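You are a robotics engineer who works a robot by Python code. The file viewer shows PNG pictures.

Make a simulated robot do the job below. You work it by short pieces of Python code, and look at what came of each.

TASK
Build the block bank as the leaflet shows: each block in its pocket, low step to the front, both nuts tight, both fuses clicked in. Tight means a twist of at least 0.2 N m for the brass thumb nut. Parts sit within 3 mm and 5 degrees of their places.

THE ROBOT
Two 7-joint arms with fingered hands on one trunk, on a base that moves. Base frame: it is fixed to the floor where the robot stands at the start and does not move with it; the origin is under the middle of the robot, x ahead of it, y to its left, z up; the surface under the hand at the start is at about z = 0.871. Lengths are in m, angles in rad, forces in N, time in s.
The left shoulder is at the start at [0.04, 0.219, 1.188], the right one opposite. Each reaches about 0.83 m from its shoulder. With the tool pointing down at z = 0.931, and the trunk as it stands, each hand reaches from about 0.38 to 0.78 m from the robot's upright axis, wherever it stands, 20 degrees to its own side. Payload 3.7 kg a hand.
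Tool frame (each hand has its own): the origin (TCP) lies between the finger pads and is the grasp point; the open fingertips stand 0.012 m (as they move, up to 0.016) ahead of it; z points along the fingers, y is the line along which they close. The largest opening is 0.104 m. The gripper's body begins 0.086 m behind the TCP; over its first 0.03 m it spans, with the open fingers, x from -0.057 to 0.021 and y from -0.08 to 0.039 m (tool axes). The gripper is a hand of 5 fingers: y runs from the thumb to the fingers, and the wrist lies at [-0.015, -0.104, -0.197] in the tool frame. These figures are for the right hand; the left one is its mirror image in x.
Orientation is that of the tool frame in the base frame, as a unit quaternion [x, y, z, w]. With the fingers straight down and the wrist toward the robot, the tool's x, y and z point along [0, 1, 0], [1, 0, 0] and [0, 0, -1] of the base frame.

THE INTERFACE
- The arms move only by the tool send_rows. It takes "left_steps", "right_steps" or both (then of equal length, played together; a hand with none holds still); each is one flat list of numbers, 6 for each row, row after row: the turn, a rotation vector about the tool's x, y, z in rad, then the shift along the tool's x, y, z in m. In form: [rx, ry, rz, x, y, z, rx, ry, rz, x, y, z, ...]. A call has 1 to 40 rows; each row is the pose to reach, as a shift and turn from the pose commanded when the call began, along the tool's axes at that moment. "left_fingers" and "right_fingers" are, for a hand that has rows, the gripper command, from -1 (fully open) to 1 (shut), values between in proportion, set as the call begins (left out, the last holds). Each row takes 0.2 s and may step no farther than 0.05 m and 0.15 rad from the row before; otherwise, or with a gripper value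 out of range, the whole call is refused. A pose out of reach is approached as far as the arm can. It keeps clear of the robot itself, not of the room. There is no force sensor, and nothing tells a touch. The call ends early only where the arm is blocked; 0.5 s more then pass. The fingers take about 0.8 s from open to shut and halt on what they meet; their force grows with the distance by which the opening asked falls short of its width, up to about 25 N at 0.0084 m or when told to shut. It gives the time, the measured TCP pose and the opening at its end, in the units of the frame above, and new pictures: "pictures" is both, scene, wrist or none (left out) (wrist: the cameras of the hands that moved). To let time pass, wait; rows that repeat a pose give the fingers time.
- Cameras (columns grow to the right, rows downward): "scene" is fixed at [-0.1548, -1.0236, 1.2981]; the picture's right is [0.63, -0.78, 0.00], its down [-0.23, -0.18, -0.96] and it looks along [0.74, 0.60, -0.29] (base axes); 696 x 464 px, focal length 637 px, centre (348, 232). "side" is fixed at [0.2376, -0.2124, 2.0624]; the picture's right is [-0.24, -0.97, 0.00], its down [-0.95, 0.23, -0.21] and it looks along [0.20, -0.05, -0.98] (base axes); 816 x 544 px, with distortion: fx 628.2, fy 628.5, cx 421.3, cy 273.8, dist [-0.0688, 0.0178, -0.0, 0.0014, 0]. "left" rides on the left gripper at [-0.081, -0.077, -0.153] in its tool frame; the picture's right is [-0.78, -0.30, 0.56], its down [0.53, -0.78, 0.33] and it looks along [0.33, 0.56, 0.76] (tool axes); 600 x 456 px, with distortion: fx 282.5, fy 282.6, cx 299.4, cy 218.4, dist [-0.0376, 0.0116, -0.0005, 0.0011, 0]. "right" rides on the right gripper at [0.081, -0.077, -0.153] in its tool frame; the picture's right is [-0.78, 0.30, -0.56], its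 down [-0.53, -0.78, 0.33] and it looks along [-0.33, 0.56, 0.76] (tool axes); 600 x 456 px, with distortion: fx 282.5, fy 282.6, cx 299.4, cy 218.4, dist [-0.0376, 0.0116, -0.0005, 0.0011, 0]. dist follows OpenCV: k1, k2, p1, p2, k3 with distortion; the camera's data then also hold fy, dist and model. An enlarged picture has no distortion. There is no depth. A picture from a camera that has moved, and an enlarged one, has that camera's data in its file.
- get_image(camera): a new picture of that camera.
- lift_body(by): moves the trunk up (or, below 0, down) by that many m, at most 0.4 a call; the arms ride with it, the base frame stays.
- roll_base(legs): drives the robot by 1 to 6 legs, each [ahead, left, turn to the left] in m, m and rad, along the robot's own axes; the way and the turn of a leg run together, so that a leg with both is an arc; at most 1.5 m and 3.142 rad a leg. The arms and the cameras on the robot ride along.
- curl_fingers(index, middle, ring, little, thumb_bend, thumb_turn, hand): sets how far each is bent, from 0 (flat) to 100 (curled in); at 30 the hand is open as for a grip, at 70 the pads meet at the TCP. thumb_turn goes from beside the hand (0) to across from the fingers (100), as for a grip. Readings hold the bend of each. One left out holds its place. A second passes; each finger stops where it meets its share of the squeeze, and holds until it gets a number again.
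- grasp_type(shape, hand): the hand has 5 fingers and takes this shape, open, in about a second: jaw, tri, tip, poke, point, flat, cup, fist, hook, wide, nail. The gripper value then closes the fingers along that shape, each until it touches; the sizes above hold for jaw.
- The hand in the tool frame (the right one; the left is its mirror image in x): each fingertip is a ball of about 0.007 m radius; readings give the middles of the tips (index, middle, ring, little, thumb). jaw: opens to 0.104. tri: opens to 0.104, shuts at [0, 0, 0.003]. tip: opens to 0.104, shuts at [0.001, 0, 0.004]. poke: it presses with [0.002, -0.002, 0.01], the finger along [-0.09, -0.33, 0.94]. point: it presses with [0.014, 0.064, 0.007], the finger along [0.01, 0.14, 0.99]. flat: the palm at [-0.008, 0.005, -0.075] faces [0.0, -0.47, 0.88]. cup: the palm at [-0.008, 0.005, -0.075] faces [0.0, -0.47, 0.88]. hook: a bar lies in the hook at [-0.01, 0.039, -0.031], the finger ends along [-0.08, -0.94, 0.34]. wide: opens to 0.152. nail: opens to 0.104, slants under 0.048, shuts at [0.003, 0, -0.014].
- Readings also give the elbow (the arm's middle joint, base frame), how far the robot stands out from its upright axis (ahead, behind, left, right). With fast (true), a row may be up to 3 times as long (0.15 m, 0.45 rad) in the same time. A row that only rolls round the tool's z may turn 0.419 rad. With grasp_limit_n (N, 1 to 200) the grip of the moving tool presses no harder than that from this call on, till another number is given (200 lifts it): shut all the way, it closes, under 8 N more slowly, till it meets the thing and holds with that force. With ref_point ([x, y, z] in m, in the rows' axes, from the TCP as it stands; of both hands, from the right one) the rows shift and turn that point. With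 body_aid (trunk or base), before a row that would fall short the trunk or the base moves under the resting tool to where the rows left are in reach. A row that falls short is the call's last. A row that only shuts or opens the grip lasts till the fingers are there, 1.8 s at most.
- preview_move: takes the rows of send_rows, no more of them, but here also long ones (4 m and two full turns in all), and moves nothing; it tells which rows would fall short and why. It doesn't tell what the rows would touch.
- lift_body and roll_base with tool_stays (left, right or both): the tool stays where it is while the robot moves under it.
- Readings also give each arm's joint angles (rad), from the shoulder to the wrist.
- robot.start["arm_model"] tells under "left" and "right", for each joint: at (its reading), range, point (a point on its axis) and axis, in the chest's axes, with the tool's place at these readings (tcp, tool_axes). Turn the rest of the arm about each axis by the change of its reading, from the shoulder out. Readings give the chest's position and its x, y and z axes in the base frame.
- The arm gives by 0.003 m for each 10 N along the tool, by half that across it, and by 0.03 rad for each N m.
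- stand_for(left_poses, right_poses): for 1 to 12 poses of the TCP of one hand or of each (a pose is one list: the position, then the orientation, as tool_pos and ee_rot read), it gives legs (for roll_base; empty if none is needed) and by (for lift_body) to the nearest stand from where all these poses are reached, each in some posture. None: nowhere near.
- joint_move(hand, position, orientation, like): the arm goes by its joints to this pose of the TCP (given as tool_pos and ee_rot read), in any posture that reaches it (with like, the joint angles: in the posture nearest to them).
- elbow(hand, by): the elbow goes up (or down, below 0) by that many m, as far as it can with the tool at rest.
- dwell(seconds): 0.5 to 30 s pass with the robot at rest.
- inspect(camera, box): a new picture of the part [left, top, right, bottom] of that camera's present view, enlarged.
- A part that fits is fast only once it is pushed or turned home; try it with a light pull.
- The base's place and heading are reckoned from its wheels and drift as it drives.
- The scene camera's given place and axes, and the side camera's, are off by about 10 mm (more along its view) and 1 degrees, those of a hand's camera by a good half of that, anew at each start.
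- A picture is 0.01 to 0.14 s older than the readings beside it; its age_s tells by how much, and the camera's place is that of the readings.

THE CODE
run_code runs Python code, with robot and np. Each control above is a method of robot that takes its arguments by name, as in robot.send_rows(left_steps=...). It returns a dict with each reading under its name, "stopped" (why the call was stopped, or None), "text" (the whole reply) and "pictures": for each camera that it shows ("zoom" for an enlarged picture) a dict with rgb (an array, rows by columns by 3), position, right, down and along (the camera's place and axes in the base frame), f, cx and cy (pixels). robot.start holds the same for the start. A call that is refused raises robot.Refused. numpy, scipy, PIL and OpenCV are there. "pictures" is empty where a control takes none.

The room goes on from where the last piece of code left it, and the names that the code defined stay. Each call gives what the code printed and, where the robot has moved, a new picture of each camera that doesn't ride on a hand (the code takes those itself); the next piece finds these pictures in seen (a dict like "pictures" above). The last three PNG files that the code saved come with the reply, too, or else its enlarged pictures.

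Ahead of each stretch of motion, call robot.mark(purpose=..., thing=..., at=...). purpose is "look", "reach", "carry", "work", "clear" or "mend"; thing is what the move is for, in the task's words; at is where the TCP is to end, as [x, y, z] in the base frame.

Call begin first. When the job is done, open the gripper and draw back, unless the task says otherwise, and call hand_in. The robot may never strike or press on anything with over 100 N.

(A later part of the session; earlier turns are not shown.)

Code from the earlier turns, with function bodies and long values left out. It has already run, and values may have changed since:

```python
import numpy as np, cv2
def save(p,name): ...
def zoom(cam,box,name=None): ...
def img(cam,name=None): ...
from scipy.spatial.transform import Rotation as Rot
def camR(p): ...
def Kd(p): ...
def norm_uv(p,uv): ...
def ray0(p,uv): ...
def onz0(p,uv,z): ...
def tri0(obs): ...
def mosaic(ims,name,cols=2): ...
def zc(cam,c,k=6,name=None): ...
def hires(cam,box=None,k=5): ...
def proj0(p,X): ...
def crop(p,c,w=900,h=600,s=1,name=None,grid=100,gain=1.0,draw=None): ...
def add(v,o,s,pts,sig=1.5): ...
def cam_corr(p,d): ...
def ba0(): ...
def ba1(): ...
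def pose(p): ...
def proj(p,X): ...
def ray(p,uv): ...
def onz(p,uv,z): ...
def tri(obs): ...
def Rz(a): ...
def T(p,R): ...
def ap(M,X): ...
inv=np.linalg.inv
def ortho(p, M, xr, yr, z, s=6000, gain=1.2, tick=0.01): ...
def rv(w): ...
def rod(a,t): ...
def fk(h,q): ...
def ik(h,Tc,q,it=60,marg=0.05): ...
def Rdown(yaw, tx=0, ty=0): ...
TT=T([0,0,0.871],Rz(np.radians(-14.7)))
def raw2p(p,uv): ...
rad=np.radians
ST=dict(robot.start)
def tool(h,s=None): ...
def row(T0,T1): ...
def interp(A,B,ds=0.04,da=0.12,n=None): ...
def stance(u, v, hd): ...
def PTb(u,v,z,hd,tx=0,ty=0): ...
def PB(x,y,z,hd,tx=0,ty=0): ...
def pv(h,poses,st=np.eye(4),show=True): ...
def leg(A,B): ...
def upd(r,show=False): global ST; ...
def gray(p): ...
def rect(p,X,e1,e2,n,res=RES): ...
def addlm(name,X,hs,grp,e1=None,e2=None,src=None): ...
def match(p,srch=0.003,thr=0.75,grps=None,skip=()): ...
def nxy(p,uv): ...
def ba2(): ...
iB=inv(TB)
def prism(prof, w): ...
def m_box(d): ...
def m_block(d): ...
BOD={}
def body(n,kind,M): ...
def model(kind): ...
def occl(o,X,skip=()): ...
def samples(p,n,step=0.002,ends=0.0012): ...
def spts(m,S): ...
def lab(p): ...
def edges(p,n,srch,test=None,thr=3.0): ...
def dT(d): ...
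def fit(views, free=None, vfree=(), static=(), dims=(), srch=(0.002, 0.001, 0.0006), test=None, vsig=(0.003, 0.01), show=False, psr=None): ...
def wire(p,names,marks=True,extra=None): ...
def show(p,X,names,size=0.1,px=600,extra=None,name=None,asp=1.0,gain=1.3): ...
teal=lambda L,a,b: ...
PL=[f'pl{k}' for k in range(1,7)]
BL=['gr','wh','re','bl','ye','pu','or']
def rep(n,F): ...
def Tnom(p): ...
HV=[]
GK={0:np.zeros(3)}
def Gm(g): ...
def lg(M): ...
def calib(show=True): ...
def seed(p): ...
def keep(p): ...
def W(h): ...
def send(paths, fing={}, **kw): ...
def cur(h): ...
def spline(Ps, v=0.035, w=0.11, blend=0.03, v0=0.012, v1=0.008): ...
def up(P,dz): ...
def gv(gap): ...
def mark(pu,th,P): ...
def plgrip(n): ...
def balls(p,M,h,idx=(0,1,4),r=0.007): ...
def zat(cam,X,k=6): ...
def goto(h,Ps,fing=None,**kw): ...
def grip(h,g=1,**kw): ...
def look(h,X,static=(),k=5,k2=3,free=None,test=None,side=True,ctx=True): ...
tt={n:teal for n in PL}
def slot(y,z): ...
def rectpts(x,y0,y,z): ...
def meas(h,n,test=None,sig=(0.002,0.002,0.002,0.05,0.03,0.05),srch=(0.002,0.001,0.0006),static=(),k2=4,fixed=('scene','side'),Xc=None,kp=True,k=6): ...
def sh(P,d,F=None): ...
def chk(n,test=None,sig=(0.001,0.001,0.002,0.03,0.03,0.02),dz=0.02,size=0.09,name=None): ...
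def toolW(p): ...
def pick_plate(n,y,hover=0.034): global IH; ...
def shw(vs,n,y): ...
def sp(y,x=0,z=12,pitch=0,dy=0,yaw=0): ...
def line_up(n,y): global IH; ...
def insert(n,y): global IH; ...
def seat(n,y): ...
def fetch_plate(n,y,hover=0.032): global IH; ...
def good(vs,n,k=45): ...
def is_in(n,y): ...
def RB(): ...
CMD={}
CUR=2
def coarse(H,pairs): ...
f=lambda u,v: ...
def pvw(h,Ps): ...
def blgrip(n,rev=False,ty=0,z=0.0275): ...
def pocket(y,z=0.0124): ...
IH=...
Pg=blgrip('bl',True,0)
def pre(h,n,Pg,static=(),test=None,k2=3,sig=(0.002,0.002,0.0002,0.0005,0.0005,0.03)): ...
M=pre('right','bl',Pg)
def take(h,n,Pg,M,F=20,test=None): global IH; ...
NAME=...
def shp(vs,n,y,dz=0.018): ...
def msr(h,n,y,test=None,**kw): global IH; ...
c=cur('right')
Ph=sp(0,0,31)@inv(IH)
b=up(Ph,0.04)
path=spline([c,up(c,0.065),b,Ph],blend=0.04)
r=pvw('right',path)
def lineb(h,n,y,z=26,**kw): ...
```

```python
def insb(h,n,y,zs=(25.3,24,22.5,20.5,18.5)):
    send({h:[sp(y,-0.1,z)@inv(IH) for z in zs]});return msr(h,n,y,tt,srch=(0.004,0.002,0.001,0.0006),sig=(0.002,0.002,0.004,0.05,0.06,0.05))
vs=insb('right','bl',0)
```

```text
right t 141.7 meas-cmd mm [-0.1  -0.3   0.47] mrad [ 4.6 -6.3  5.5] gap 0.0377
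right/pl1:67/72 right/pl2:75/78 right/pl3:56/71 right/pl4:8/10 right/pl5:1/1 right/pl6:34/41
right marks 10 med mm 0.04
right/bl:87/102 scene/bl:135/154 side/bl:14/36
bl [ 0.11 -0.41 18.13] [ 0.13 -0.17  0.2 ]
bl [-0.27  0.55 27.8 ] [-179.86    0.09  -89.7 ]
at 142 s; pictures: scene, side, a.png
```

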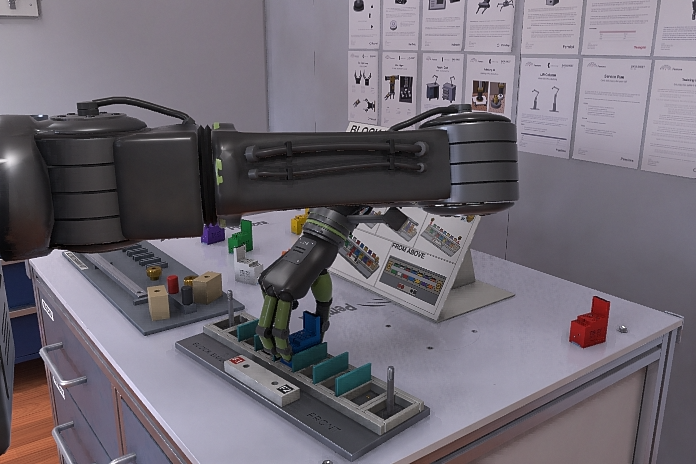

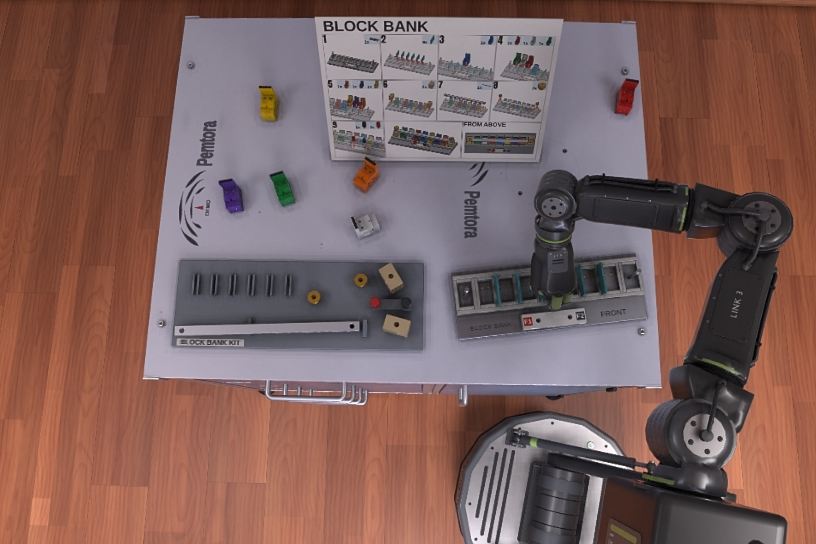

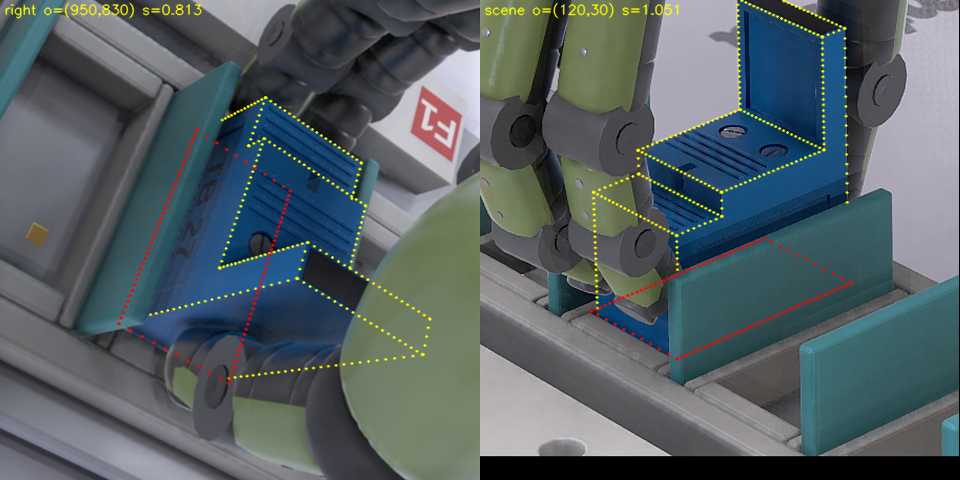

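```python
def seatb(h,n,y,gap=0.057):
    dz=ap(iB,BOD[n]['T'][:3,3])[2]*1000-11.9;c=cur(h)
    send({h:[sh(c,(0,0,-dz*0.55)),sh(c,(0,0,-dz))]})
    mark('clear',NAME[n],up(cur(h),0.06));grip(h,gv(gap));BOD[n]['T']=pocket(y,0.0123)
seatb('right','bl',0)
calib(False)
Pg=blgrip('re');mark('reach','red block',Pg)
c=cur('right');a=up(c,0.075);b=up(Pg,0.07);m=PTb(0.72,-0.48,0.125,88)
path=spline([c,a,m,b,up(Pg,0.022)],blend=0.04,w=0.13);print(len(path));r=pvw('right',path)
if r['text'].startswith('every') and len(path)<=40:
    send({'right':path});print(ST['right_joint angles'],ST['right_elbow'])
    M=pre('right','re',Pg)
    mosaic(chk('bl',dz=0.04),'b.png')
```

```text
right t 143.2 meas-cmd mm [-0.4 -1.4  0.1] mrad [ 6.1 -4.9  5.4] gap 0.0378
right t 144.5 meas-cmd mm [-0.4 -1.8  0.1] mrad [ 4.6 -6.3  5.5] gap 0.0576
32
right hand would fall short: row 27 (row 27: the arm is stretched; short by 0.015 m and 5.114 rad; another posture of the arm reaches the last pose; with body_aid the robot looks for a place from which the rows are in reach)
at 144 s; pictures: scene, side
```

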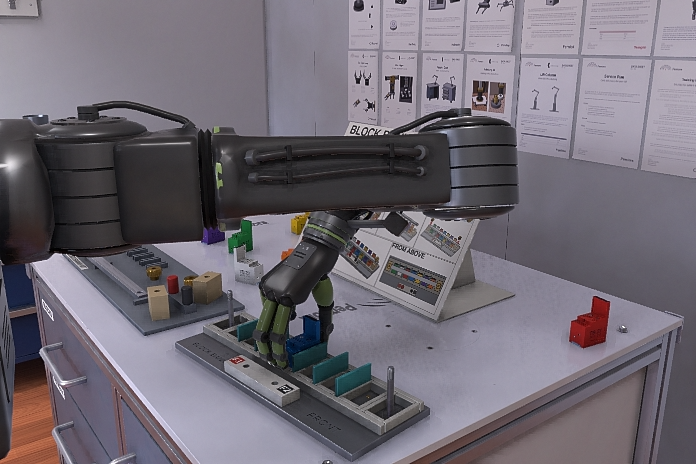

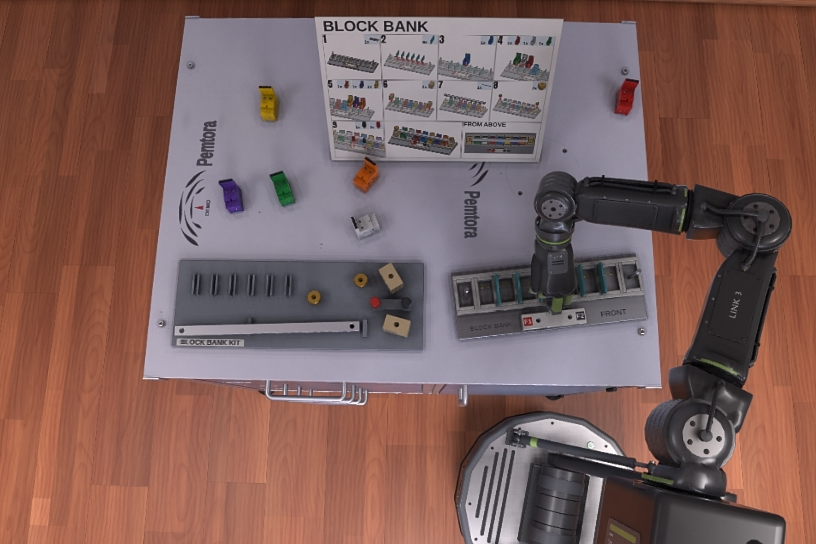

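```python
def rows_of(T0,Ps):
    out=[];prev=np.zeros(3)
    for P in Ps:
        r=np.array(row(T0,P));w=r[:3];a=np.linalg.norm(w)
        if a>1e-6:
            w2=w*(a-2*np.pi)/a
            if np.linalg.norm(w2-prev)<np.linalg.norm(w-prev): w=w2
        prev=w;out+=[float(x) for x in np.r_[w,r[3:]]]
    return out
def T0of(h): return CMD.get(h) if CMD.get(h) is not None else tool(h)
def send(paths,fing={},**kw):
    a={};ends={};n=max(len(v) for v in paths.values());Gi=inv(Gm(GK[CUR]))
    for h,Ps in paths.items():
        Ps=[Gi@P for P in Ps];Ps=Ps+[Ps[-1]]*(n-len(Ps));a[h+'_steps']=rows_of(T0of(h),Ps);ends[h]=Ps[-1]
        if h in fing: a[h+'_fingers']=float(fing[h])
    r=upd(robot.send_rows(**a,**kw))
    for h in paths:
        CMD[h]=None if r.get('stopped') else ends[h]
        e=tool(h);print(h,'t',ST['t'],'meas-cmd mm',np.round((e[:3,3]-ends[h][:3,3])*1000,1),'mrad',np.round(Rot.from_matrix(e[:3,:3]@ends[h][:3,:3].T).as_rotvec()*1000),'gap',ST[h+'_finger_gap'])
    if r.get('stopped'): print(r['text'])
    return r
def pvw(h,Ps,st=None):
    Gi=inv(Gm(GK[CUR]))
    if st is not None: Gi=Gi@RB()@inv(st)
    r=robot.preview_move(**{h+'_steps':rows_of(T0of(h),[Gi@P for P in Ps])});print(r['text'].split('\n')[0]);return r['text'].startswith('every')
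if pvw('right',path):
    send({'right':path});print(ST['right_joint angles'],ST['right_elbow'])
    M=pre('right','re',Pg)
    mosaic(chk('bl',dz=0.04),'b.png')
```

```text
every row is in reach
right t 151.9 meas-cmd mm [-0.3 -0.7  1.7] mrad [2. 1. 4.] gap 0.0574
[1.044, 1.869, -1.658, 0.97, 1.552, -0.674, 0.845] [0.3603, -0.7464, 1.2193]

right/re:97/230 scene/re:195/215 side/re:111/159
part moved [ 0.1355  0.1316 -0.1035 -0.0739  0.0538  1.148 ]
tool vs cmd [-0.0645 -1.0603 -2.2975  2.154   2.1253 -5.3158]
scene/bl:148/172 side/bl:144/192
bl [-0.27 -0.41 12.21] [ 0.28 -0.17  0.02]
at 152 s; pictures: scene, side, a.png, b.png
```

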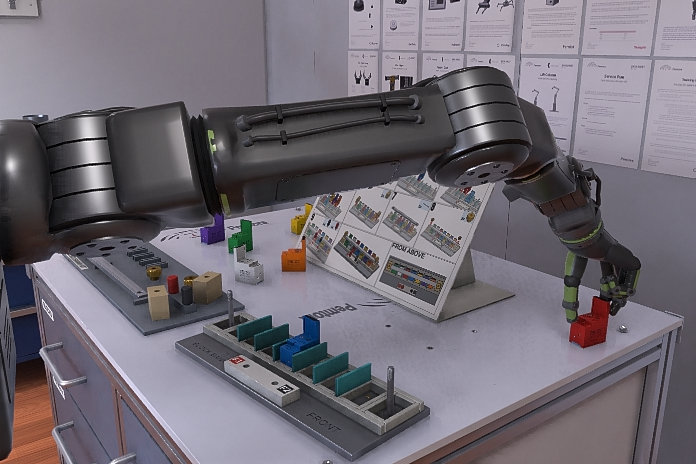

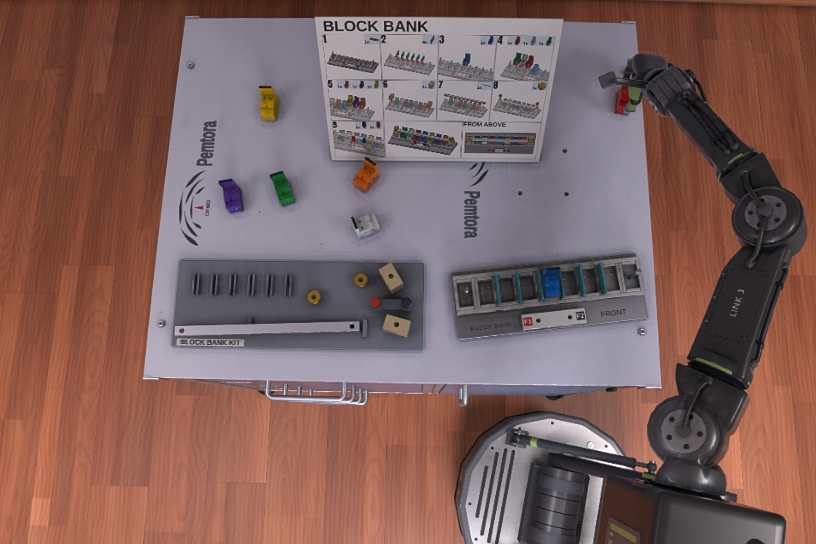

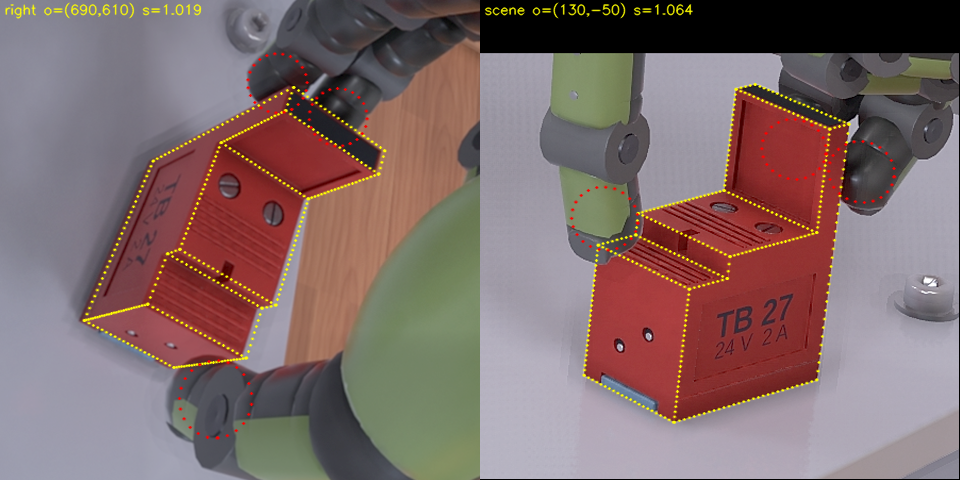

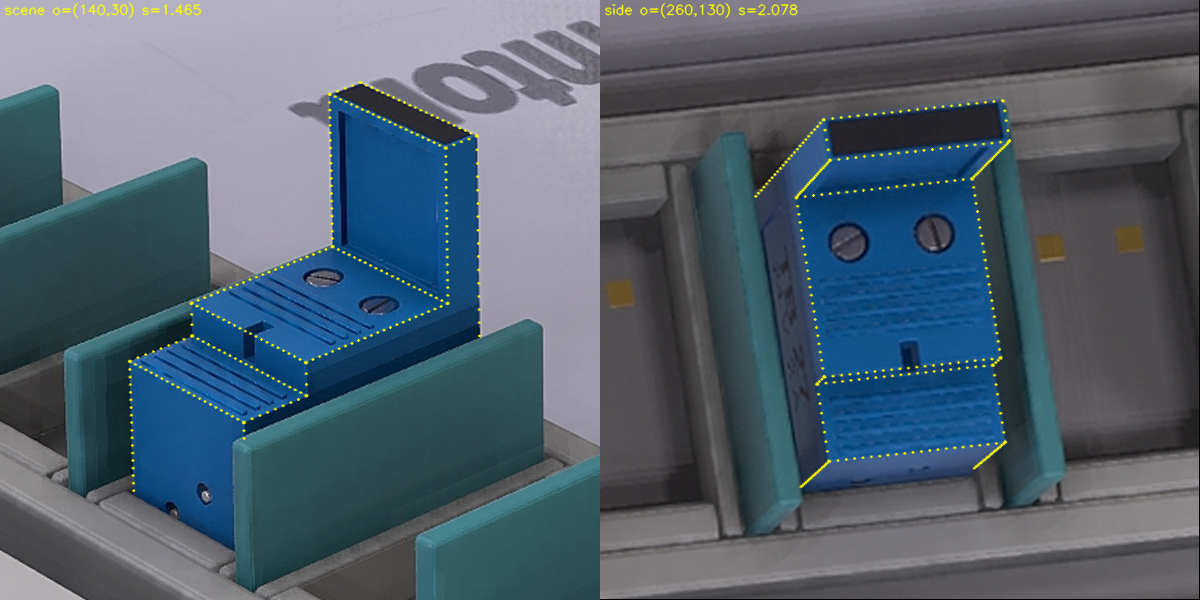

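```python
HV.pop()
X=BOD['re']['T'][:3,3]+[0,0,0.03];zC=zat('scene',X);zS=zat('side',X);fit([zC,zS],{'re':[0.002,0.002,0.0001,0.0005,0.0005,0.03]},show=True)
H=look('right',None,k2=4);fit([H],vfree=[H],static=['re'],srch=(0.003,0.0015,0.0007),show=True,vsig=(0.002,0.003));M=toolW(H);print(lg(inv(cur('right'))@M)*1000)
print(ST['right_fingertips'],ST['right_bend'])
X=ap(M,[-0.028,0.012,-0.04]);zC=zat('scene',X,6)
g=[]
for z in (-0.0365,):
    for x in np.linspace(-0.0265,-0.0535,15): g+=[[x,0.017,z],[x,0.023,z]]
g=ap(M,g)
mosaic([show(p,X,[],0.1,px=700,extra=np.r_[balls(p,M,'right',(2,3)),g],gain=1.7) for p in(H,zC)],'a.png')
```

```text
scene/re:198/218 side/re:116/160
right/re:191/233
[-1.6059 -0.2483 -1.7798  2.7972  1.1482 -6.9527]
[[0.0092, 0.0348, 0.0048], [-0.0089, 0.036, 0.0038], [-0.0256, -0.0067, -0.0547], [-0.0356, -0.0084, -0.0624], [-0.0004, -0.0366, 0.0038]] [48.0, 48.0, 95.0, 96.0, 48.0, 100.0]
at 152 s; pictures: a.png
```

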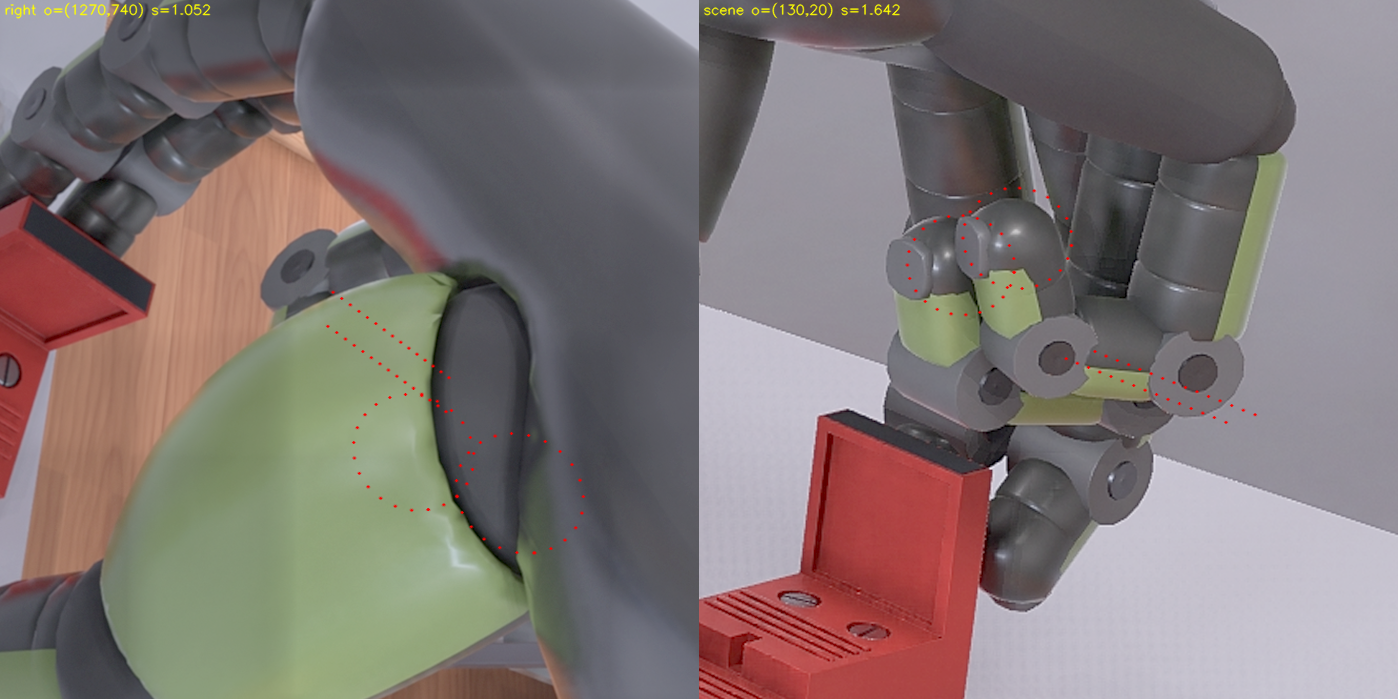

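```python
def onx(p,uv,x):
    o,d=ray(p,uv);Mi=inv(M);o=ap(Mi,o);d=Mi[:3,:3]@d;return (o+d*(x-o[0])/d[0])*1000
fC=lambda u,v:np.array([130+(u-699)/1.642,20+v/1.642]);fH=lambda u,v:np.array([1270+u/1.052,740+v/1.052])
for n,uv,xs in [('ringDIP',fC(993,387),(-0.031,-0.034)),('ringPIP',fC(1143,403),(-0.032,-0.035)),('litDIP',fC(1055,357),(-0.043,-0.046)),('litPIP',fC(1197,372),(-0.046,-0.049))]: print(n,[onx(zC,uv,x) for x in xs])
print('ringPIP inner',[onx(H,fH(298,269),x) for x in(-0.016,-0.018,-0.02)])
print('idxPIP',[onx(H,fH(128,20),x) for x in(0.017,0.019)],'idxDIP',[onx(H,fH(35,105),x) for x in(0.016,0.018)])
S3=stance(0.005,0.018,75)
def tgt(n,y,st,rev=False):
    Pg=blgrip(n,rev);I=inv(Pg)@BOD[n]['T'];Pp=pocket(y)@inv(I)
    return [up(Pg,0.07),Pg,up(Pg,0.08),up(Pp,0.07),Pp,up(Pp,0.07)]
for st in [(0.005,0.018,75),(0.01,0.06,60),(0.01,0.05,65)]:
    print(st);S3=stance(*st);P0=S3@inv(RB())@PTb(0.66,-0.62,0.12,-9)
    for n,y in [('wh',0.08),('gr',0.12),('ye',-0.04),('pu',-0.08),('or',-0.12)]:
        pvw('right',[P0,PB(0,0.04,0.11,0),PB(0,0.04,0.04,0),PB(0,0.04,0.11,0)]+tgt(n,y,S3),S3)
```

```text
ringDIP [array([-31.    ,  -3.4644, -37.5103]), array([-34.    ,  -7.2995, -39.3006])]
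ringPIP [array([-32.    ,  27.7301, -29.5622]), array([-35.    ,  23.7201, -31.3985])]
litDIP [array([-43.    ,  -6.7993, -46.9081]), array([-46.    , -10.7004, -48.6861])]
litPIP [array([-46.    ,  19.6194, -40.8281]), array([-49.    ,  15.5507, -42.6495])]
ringPIP inner [array([-16.    ,  19.6438, -39.7447]), array([-18.    ,  21.5621, -37.5878]), array([-20.    ,  23.4805, -35.4308])]
idxPIP [array([ 17.   ,  49.386, -29.302]), array([ 19.    ,  45.6584, -32.8154])] idxDIP [array([16.    , 43.9477, -6.3667]), array([ 18.    ,  40.4322, -10.4952])]
(0.005, 0.018, 75)
every row is in reach
right hand would fall short: row 8, 9 (row 8: joint 2, 5 at its end (1 is at the shoulder); short by 0.267 m and 0.14 rad; another posture of the arm reaches the last pose; with body_aid the robot looks for a place from which the rows are in reach)
right hand would fall short: row 5, 6, 7, 8 (row 5: joint 1, 7 at its end (1 is at the shoulder); short by 0.026 m and 0.017 rad; another posture of the arm reaches the last pose; with body_aid the robot looks for a place from which the rows are in reach)
right hand would fall short: row 5, 6, 7, 8, 9, 10 (row 5: joint 2 at its end (1 is at the shoulder); short by 0.315 m and 0.035 rad; another posture of the arm reaches the last pose; with body_aid the robot looks for a place from which the rows are in reach)
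every row is in reach
(0.01, 0.06, 60)
every row is in reach
right hand would fall short: row 5, 7, 8, 9 (row 5: joint 2, 5 at its end (1 is at the shoulder); short by 0.048 m and 0.017 rad; another posture of the arm reaches the last pose; with body_aid the robot looks for a place from which the rows are in reach)
right hand would fall short: row 5, 6, 7 (row 5: joint 1 at its end (1 is at the shoulder); short by 0.007 m and 0.0 rad; another posture of the arm reaches the last pose; with body_aid the robot looks for a place from which the rows are in reach)
right hand would fall short: row 5, 6, 7, 8 (row 5: joint 2 at its end (1 is at the shoulder); short by 0.404 m and 0.052 rad; another posture of the arm reaches the last pose; with body_aid the robot looks for a place from which the rows are in reach)
right hand would fall short: row 5, 6, 7, 8, 9, 10 (row 5: joint 2, 5 at its end (1 is at the shoulder); short by 0.129 m and 0.262 rad; another posture of the arm reaches the last pose; with body_aid the robot looks for a place from which the rows are in reach)
(0.01, 0.05, 65)
every row is in reach
right hand would fall short: row 7, 8, 9 (row 7: joint 2, 5 at its end (1 is at the shoulder); short by 0.009 m and 0.0 rad; another posture of the arm reaches the last pose; with body_aid the robot looks for a place from which the rows are in reach)
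right hand would fall short: row 6 (row 6: joint 1 at its end (1 is at the shoulder); short by 0.046 m and 0.0 rad; another posture of the arm reaches the last pose; with body_aid the robot looks for a place from which the rows are in reach)
right hand would fall short: row 5, 6, 7, 8 (row 5: joint 2 at its end (1 is at the shoulder); short by 0.37 m and 0.035 rad; another posture of the arm reaches the last pose; with body_aid the robot looks for a place from which the rows are in reach)
right hand would fall short: row 5, 6, 7, 8 (row 5: joint 2, 5 at its end (1 is at the shoulder); short by 0.096 m and 0.192 rad; another posture of the arm reaches the last pose; with body_aid the robot looks for a place from which the rows are in reach)
at 152 s; pictures: scene, side
```

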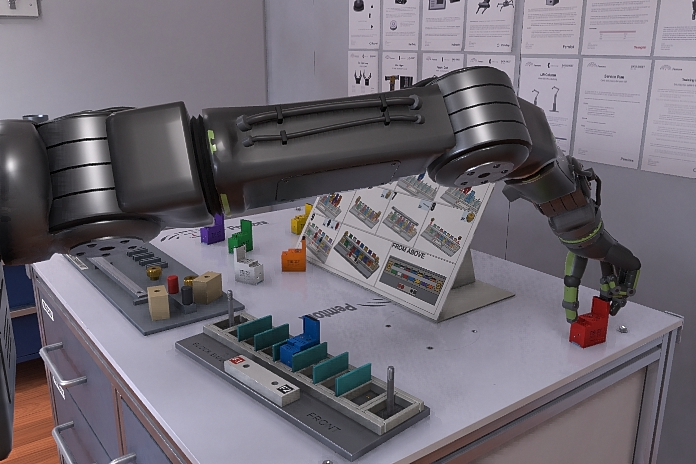

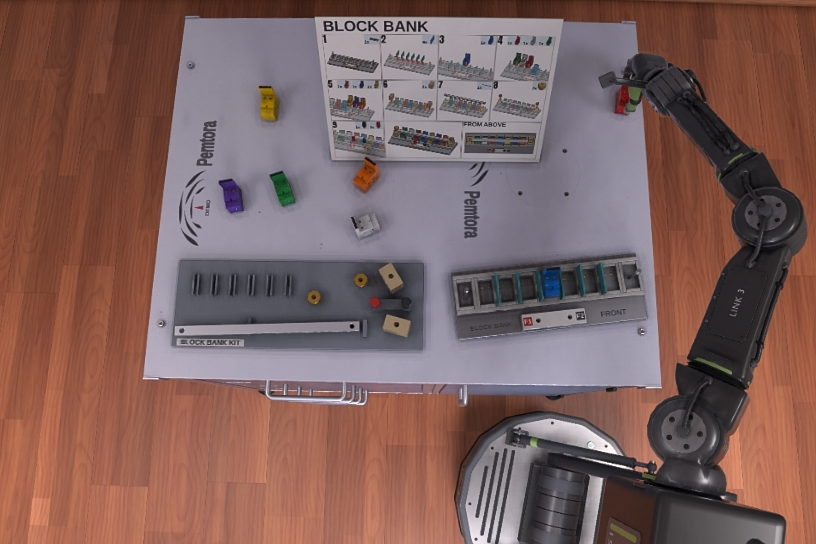

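```python
def pvq(h,Ps,st):
    Gi=inv(Gm(GK[CUR]))@RB()@inv(st)
    t=robot.preview_move(**{h+'_steps':rows_of(T0of(h),[Gi@P for P in Ps])})['text'].split('\n')[0]
    return 'ok' if t.startswith('every') else t[t.index('row'):t.index('; short')+17].replace(' (1 is at the shoulder)','').replace(' at its end','')
for st in [(0,0.04,25),(0,0.08,30),(0,0.12,38),(0.01,0.14,47),(0.01,0.10,52)]:
    print(st);S3=stance(*st);P0=S3@inv(RB())@PTb(0.70,-0.58,0.11,-9)
    for n,y in [('wh',0.08),('gr',0.12),('ye',-0.04),('pu',-0.08),('or',-0.12)]:
        print('  ',n,pvq('right',[P0,PB(0,0.04,0.11,0),PB(0,0.04,0.04,0),PB(0,0.04,0.11,0)]+tgt(n,y,S3),S3))
```

```text
(0, 0.04, 25)
   wh ok
   gr ok
   ye row 5, 6, 7, 8 (row 5: the arm is stretched; short by 0.133 
   pu ok
   or ok
(0, 0.08, 30)
   wh ok
   gr ok
   ye row 5, 6, 7, 8 (row 5: the arm is stretched; short by 0.096 
   pu ok
   or ok
(0, 0.12, 38)
   wh ok
   gr ok
   ye row 5, 6, 7, 8 (row 5: the arm is stretched; short by 0.047 
   pu ok
   or ok
(0.01, 0.14, 47)
   wh ok
   gr ok
   ye row 5, 6, 7, 8 (row 5: joint 2, 7; short by 0.149 
   pu ok
   or ok
(0.01, 0.1, 52)
   wh ok
   gr row 8, 9 (row 8: joint 2; short by 0.112 
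   ye ok
   pu ok
   or ok
at 152 s; pictures: scene, side
```

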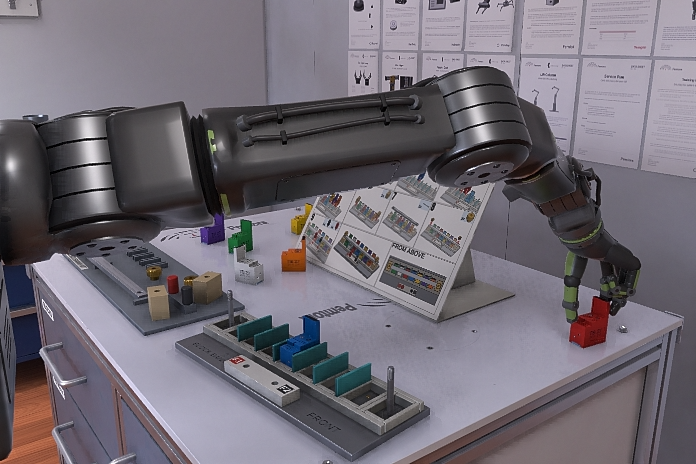

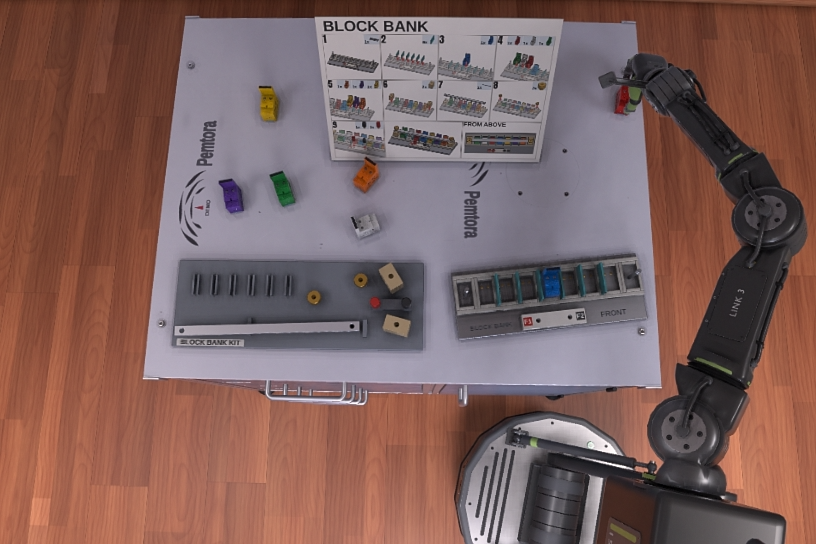

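```python
def curl(h,**k):
    r=upd(robot.curl_fingers(hand=h,**k));print('t',ST['t'],ST[h+'_bend'],ST[h+'_finger_gap'],ST[h+'_fingertips']);return r
curl('right',ring=25,little=25)
corr=inv(M)@cur('right');corr[:3,:3]=np.eye(3)
goto('right',[Pg@corr])
curl('right',index=70,middle=70,thumb_bend=70)
X=BOD['re']['T'][:3,3]+[0,0,0.035];zC=zat('scene',X,4);zS=zat('side',X);B0=BOD['re']['T'].copy()
fit([zC,zS],{'re':[0.002,0.002,0.001,0.03,0.03,0.03]},show=True);print(lg(inv(B0)@BOD['re']['T'])*1000)
H=look('right',None);fit([H],vfree=[H],static=['re'],srch=(0.003,0.0015,0.0007),show=True,vsig=(0.002,0.003));rep('re',toolW(H))
IH=inv(cur('right'))@BOD['re']['T']
mosaic([show(p,X,['re'],0.15,px=560,gain=1.5) for p in (H,zC)],'a.png')
```

```text
t 153.2 [48.0, 48.0, 83.0, 85.0, 48.0, 100.0] 0.0576 [[0.0092, 0.0348, 0.0048], [-0.0089, 0.036, 0.0038], [-0.0269, -0.0007, -0.0358], [-0.0392, -0.0026, -0.0442], [-0.0004, -0.0366, 0.0038]]
right t 154.1 meas-cmd mm [-0.1  1.   2.5] mrad [3. 2. 4.] gap 0.0572
t 155.2 [46.0, 46.0, 52.0, 64.0, 68.0, 100.0] 0.0424 [[0.0088, 0.0358, 0.0071], [-0.013, 0.0351, 0.01], [-0.0274, 0.0352, -0.0094], [-0.0403, 0.0227, -0.0216], [-0.0024, -0.0216, 0.0056]]
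scene/re:89/153 side/re:56/133
[ 1.1627 -0.7678  0.1325  0.3542 -1.0466 16.4835]
right/re:112/149
re [-1.43  0.55 29.68] [179.9   -0.08  89.33]
at 155 s; pictures: scene, side, a.png
```

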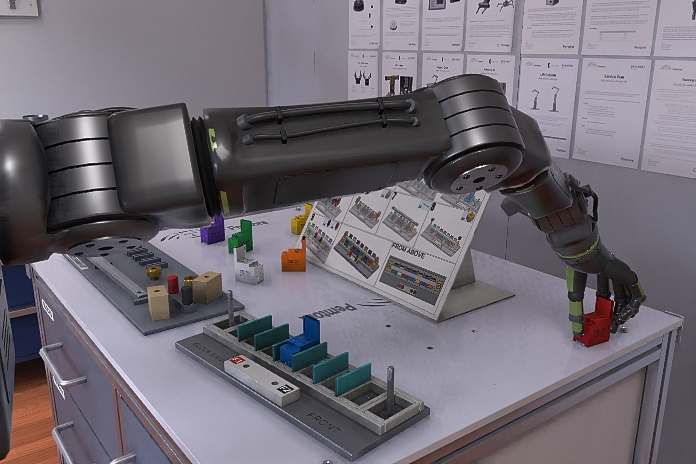

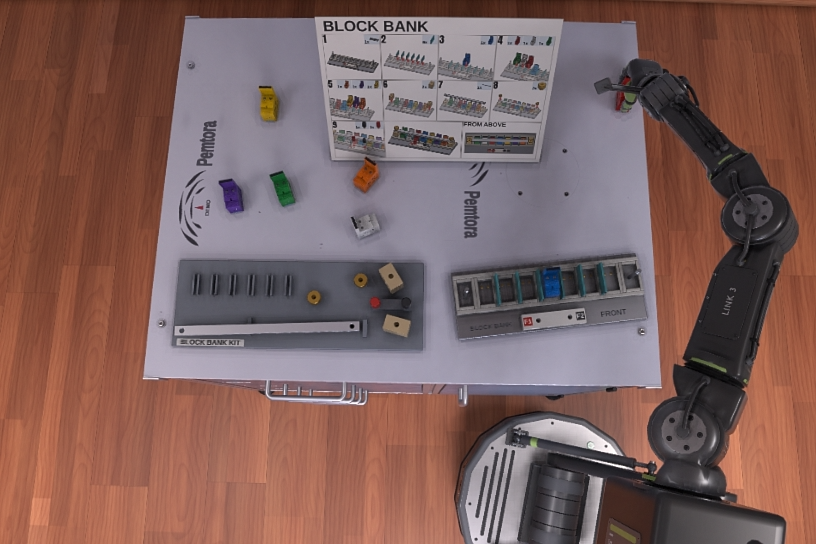

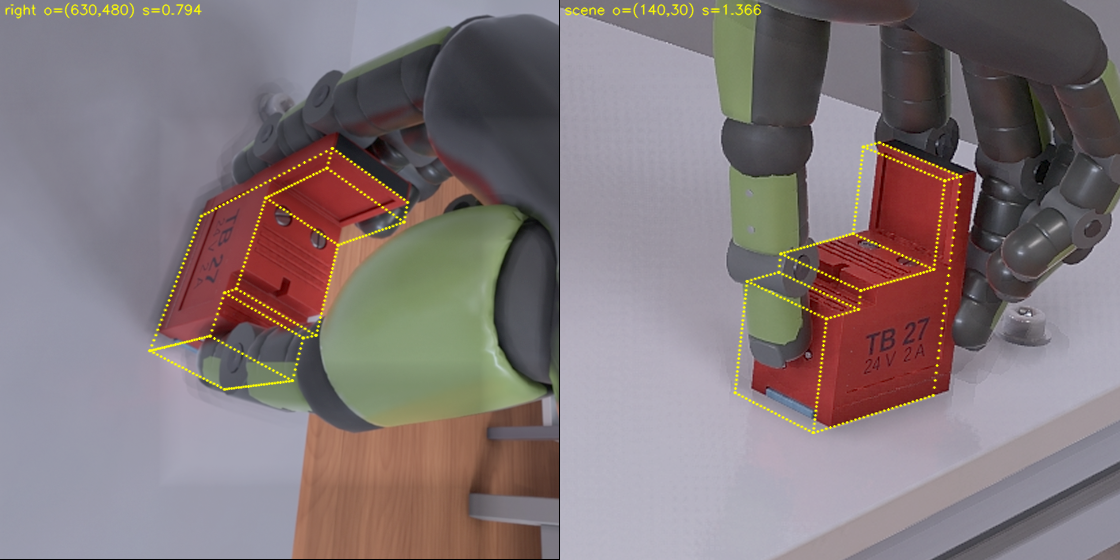

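```python
BOD['re']['T']=B0@T([0.007,-0.0005,0],np.eye(3))
red=lambda L,a,b:(a>18)
fit([zC,zS],{'re':[0.002,0.002,0.001,0.03,0.03,0.05]},srch=(0.003,0.002,0.001,0.0006),show=True,test={'re':red});print(lg(inv(B0)@BOD['re']['T'])*1000)
seed(H);fit([H],vfree=[H],static=['re'],srch=(0.003,0.0015,0.0007),show=True,vsig=(0.002,0.003),test={'re':red});rep('re',toolW(H))
Mt=toolW(H);print([np.round(ap(inv(BOD['re']['T'])@Mt,t)*1000,1) for t in ST['right_fingertips']])
mosaic([show(p,X,['re'],0.11,px=560,gain=1.6,extra=balls(p,Mt,'right',(0,1,2,3,4))) for p in (H,zC)],'a.png')
```

```text
scene/re:133/162 side/re:85/91
[ 7.2008 -0.6776  0.0903  0.9557  0.0676 20.7784]
right/re:144/155
re [-1.34  6.47 29.72] [179.92  -0.01  89.17]
[array([29.5,  9.7, 22.6]), array([ 28.5, -12.1,  19.7]), array([ 28.3, -26.5,  39.1]), array([ 15.7, -39.3,  51.3]), array([-28.1,  -0.7,  24.1])]
at 155 s; pictures: a.png
```

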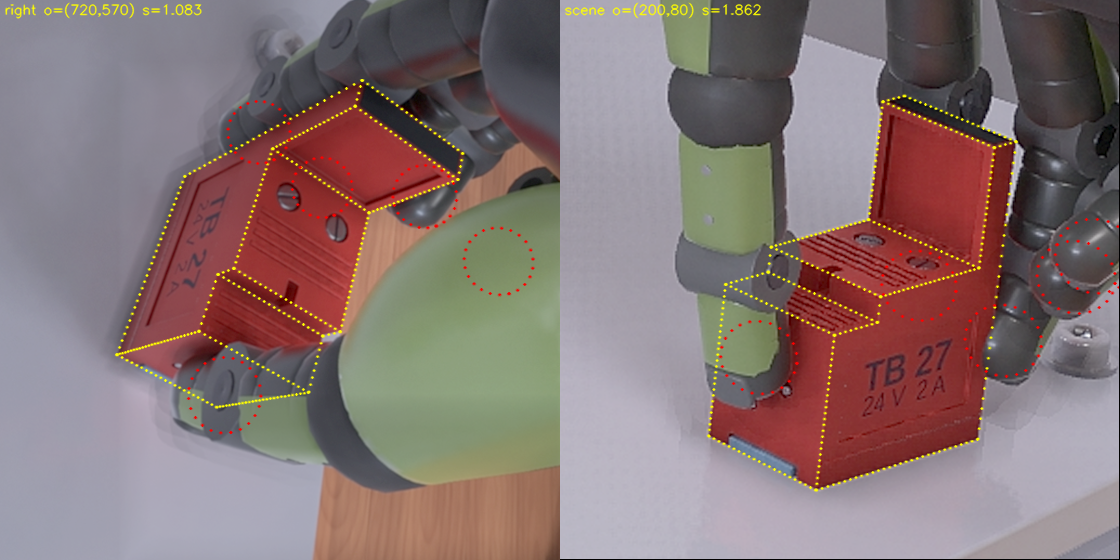

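```python
def blg2(n,tx=-8,th=0.0285):
    a=rad(-tx);return BOD[n]['T']@T([-0.0035*np.sin(a),0,th+0.029*np.sin(a)+0.0035*np.cos(a)],Rdown(0,rad(tx)))
BOD['re']['T']=T(np.r_[BOD['re']['T'][:2,3],0.871],Rz(lg(BOD['re']['T'])[5]))
Pg=blg2('re');mark('mend','red block',Pg)
corr=inv(Mt)@cur('right');corr[:3,:3]=np.eye(3);c=cur('right')
send({'right':[c,c@T([0,0.002,0],np.eye(3)),c@T([0,0.004,0],np.eye(3))]+interp(c@T([0,0.004,0],np.eye(3)),Pg@corr,n=4)},{'right':gv(0.060)})
print(ST['right_fingertips'],ST['right_bend'])
def pre(h,n,static=(),test=None,k2=3,sig=(0.002,0.002,0.0001,0.0005,0.0005,0.03),srch=(0.002,0.001,0.0006),dz=0.03):
    X=BOD[n]['T'][:3,3]+[0,0,dz];zC=zat('scene',X);zS=zat('side',X);B0=BOD[n]['T'].copy()
    fit([zC,zS],{n:list(sig)},show=True,test=test,srch=srch);print('part moved',lg(inv(B0)@BOD[n]['T'])*1000)
    H=look(h,None,k2=k2);fit([H],vfree=[H],static=[n]+list(static),srch=(0.003,0.0015,0.0007),show=True,test=test,vsig=(0.002,0.003))
    if len(H['m'])>8: HV.append((h,CUR,Tnom(H),T(*pose(H))))
    M=toolW(H);print('tool vs cmd',lg(inv(cur(h))@M)*1000)
    mosaic([show(p,X+[0,0,0.01],[n],0.11,px=480,extra=balls(p,M,h),gain=1.5) for p in(H,zC)],'a.png')
    return M
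M=pre('right','re',test={'re':red});print([np.round(ap(inv(BOD['re']['T'])@M,t)*1000,1) for t in ST['right_fingertips']])
```

```text
right t 158.9 meas-cmd mm [-0.4  0.2  1.3] mrad [ 2. -0. -3.] gap 0.06
[[0.0095, 0.0369, 0.0043], [-0.0091, 0.0374, 0.0037], [-0.0253, -0.0064, -0.0541], [-0.0361, -0.0079, -0.0608], [-0.0003, -0.0383, 0.0029]] [47.0, 47.0, 95.0, 96.0, 47.0, 99.0]
scene/re:150/160 side/re:79/90
part moved [-2.5845 -1.0375 -0.     -0.007  -0.0216 42.6214]
right/re:167/188
tool vs cmd [-0.8839  0.8297 -2.4085  5.2096  1.9237  0.5153]
[array([40.3,  9. , 35.1]), array([40. , -9.6, 35.7]), array([-11.8, -23.7,  87.1]), array([-14.7, -34.4,  93.5]), array([-34.7,   2.4,  26.4])]
at 159 s; pictures: scene, side, a.png
```

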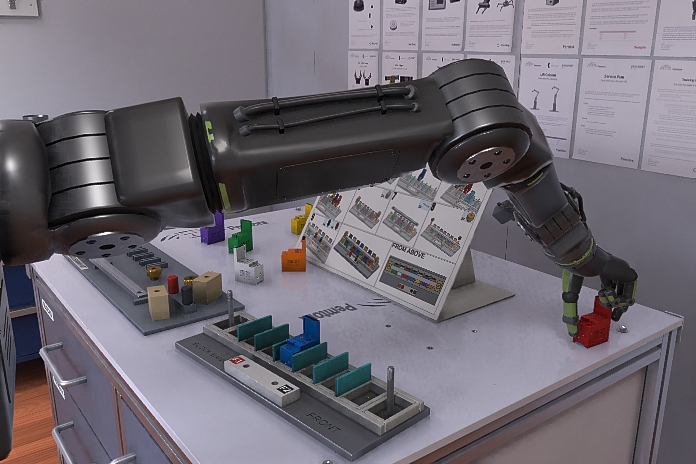

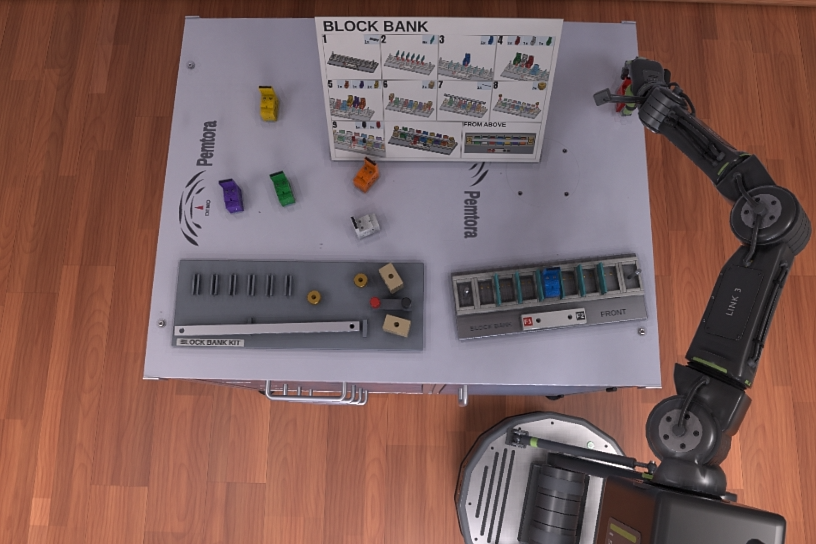

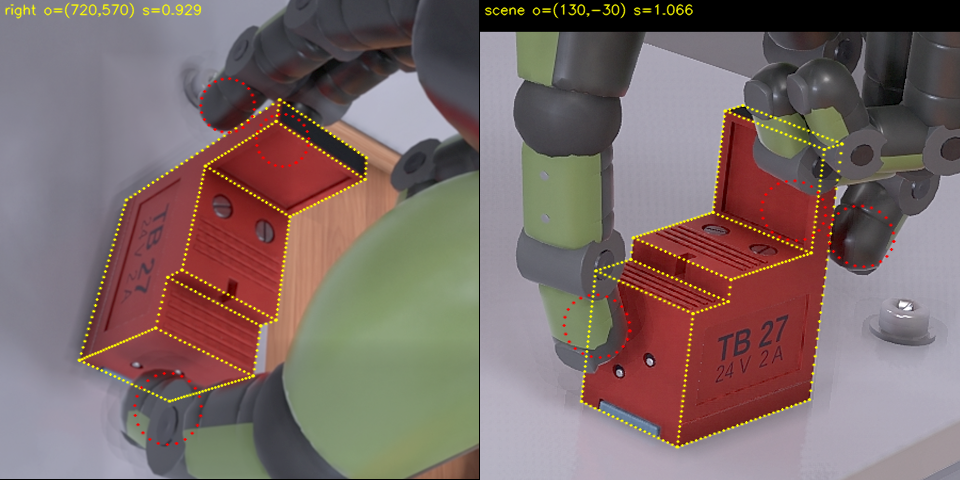

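```python
def take(h,n,Pg,M,F=20,test=None):
    global IH
    corr=inv(M)@cur(h);corr[:3,:3]=np.eye(3)
    goto(h,[Pg@corr]);grip(h,1,grasp_limit_n=F);print(ST[h+'_fingertips'])
    X=BOD[n]['T'][:3,3]+[0,0,0.03];zC=zat('scene',X);zS=zat('side',X);B0=BOD[n]['T'].copy()
    H=look(h,None)
    fit([zC,zS],{n:[0.002,0.002,0.001,0.04,0.06,0.04]},show=True,test=test,srch=(0.004,0.002,0.001,0.0006));print('part moved',lg(inv(B0)@BOD[n]['T'])*1000)
    fit([H],vfree=[H],static=[n],srch=(0.003,0.0015,0.0007),show=True,vsig=(0.002,0.003),test=test);rep(n,toolW(H))
    IH=inv(toolW(H))@BOD[n]['T']
    mosaic([show(p,X+[0,0,0.01],[n],0.11,px=480,gain=1.5) for p in(H,zC)],'a.png')
take('right','re',blg2('re'),M,test={'re':red})
```

```text
right t 159.8 meas-cmd mm [-0.2 -1.2  2.2] mrad [-4. -2.  3.] gap 0.06
right t 161.3 meas-cmd mm [-0.1 -1.   2.6] mrad [-2. -2.  3.] gap 0.0378
[[0.0096, 0.0261, 0.0038], [-0.0091, 0.0268, 0.0046], [-0.0248, -0.0071, -0.0605], [-0.036, -0.0073, -0.0662], [-0.0005, -0.0287, 0.003]]
scene/re:140/149 side/re:74/86
part moved [ -0.6348   0.0031   0.3409  -0.1365 -14.6988  10.5946]
right/re:152/172
re [ 0.46 -4.96 34.82] [-179.86   -7.16   89.61]
at 161 s; pictures: scene, side, a.png
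```

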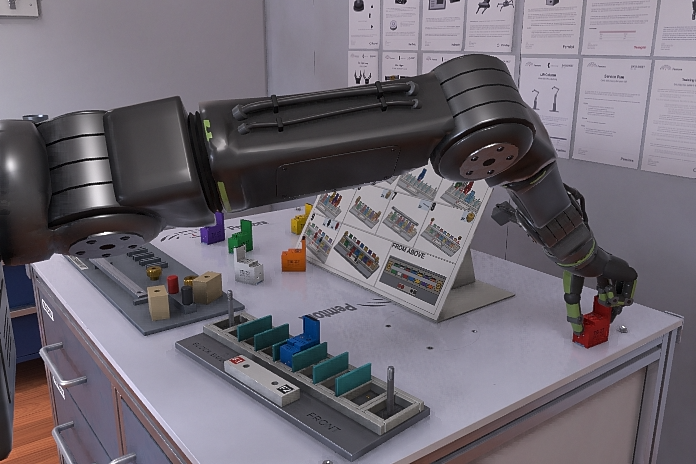

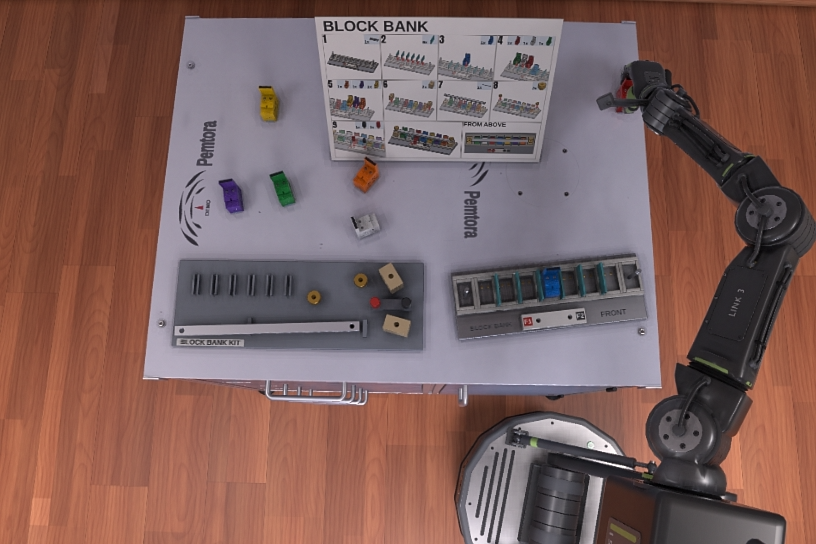

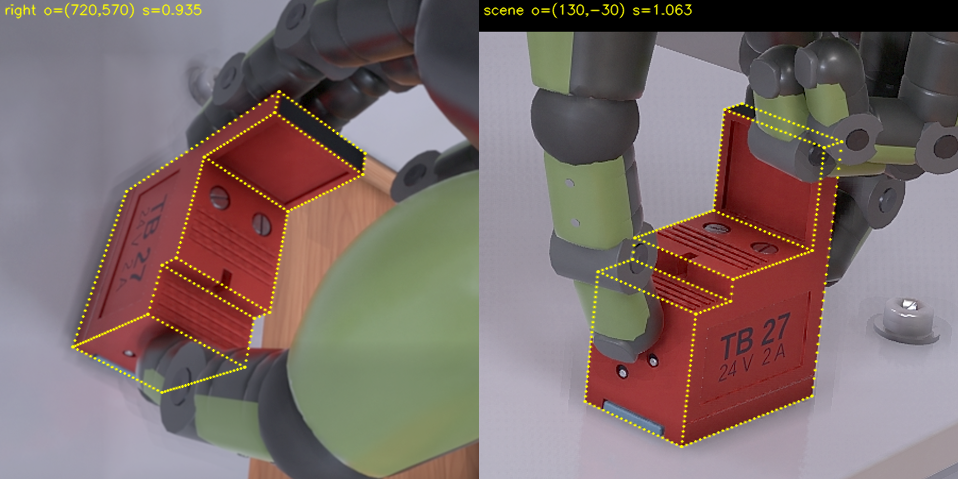

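```python
mark('carry','red block',pocket(0.04)@inv(IH))
c=cur('right');P1=TT@T([0.70,-0.57,0.105],Rz(rad(12)))@inv(IH)
path=spline([c,up(c,0.06),P1],blend=0.06)
if pvw('right',path):
    send({'right':path})
    S3=stance(0.006,0.12,52)
    def drive(S,**kw):
        global CUR,CMD
        keepc={h:inv(RB())@cur(h) for h in('left','right')};l=leg(RB(),S);print('leg',np.round(l,3))
        r=upd(robot.roll_base(legs=[l],**kw));GK[CUR+1]=GK[CUR].copy();CUR+=1;CMD={}
        # take the commanded stand as the first guess
        x,y,h=ST['robot x, y, heading'];g=S@inv(T([x,y,0],Rz(h)));GK[CUR]=np.array([g[0,3],g[1,3],np.arctan2(g[1,0],g[0,0])]);print(ST['t'],GK[CUR-1],GK[CUR])
    drive(S3)
    BOD['re']['T']=cur('right')@IH
    H=look('right',None);crop(H,(950,700),1900,1450,0.5,'a.png',draw=wire(H,PL+BL+['spA','spB']))
```

```text
every row is in reach
right t 166.3 meas-cmd mm [-0.5 -0.8  2.1] mrad [1. 1. 0.] gap 0.0371
leg [ 0.564  0.285 -0.474]
170.3 [ 0.0178  0.003  -0.0195] [ 0.0209 -0.003  -0.011 ]
at 170 s; pictures: scene, side, a.png
```

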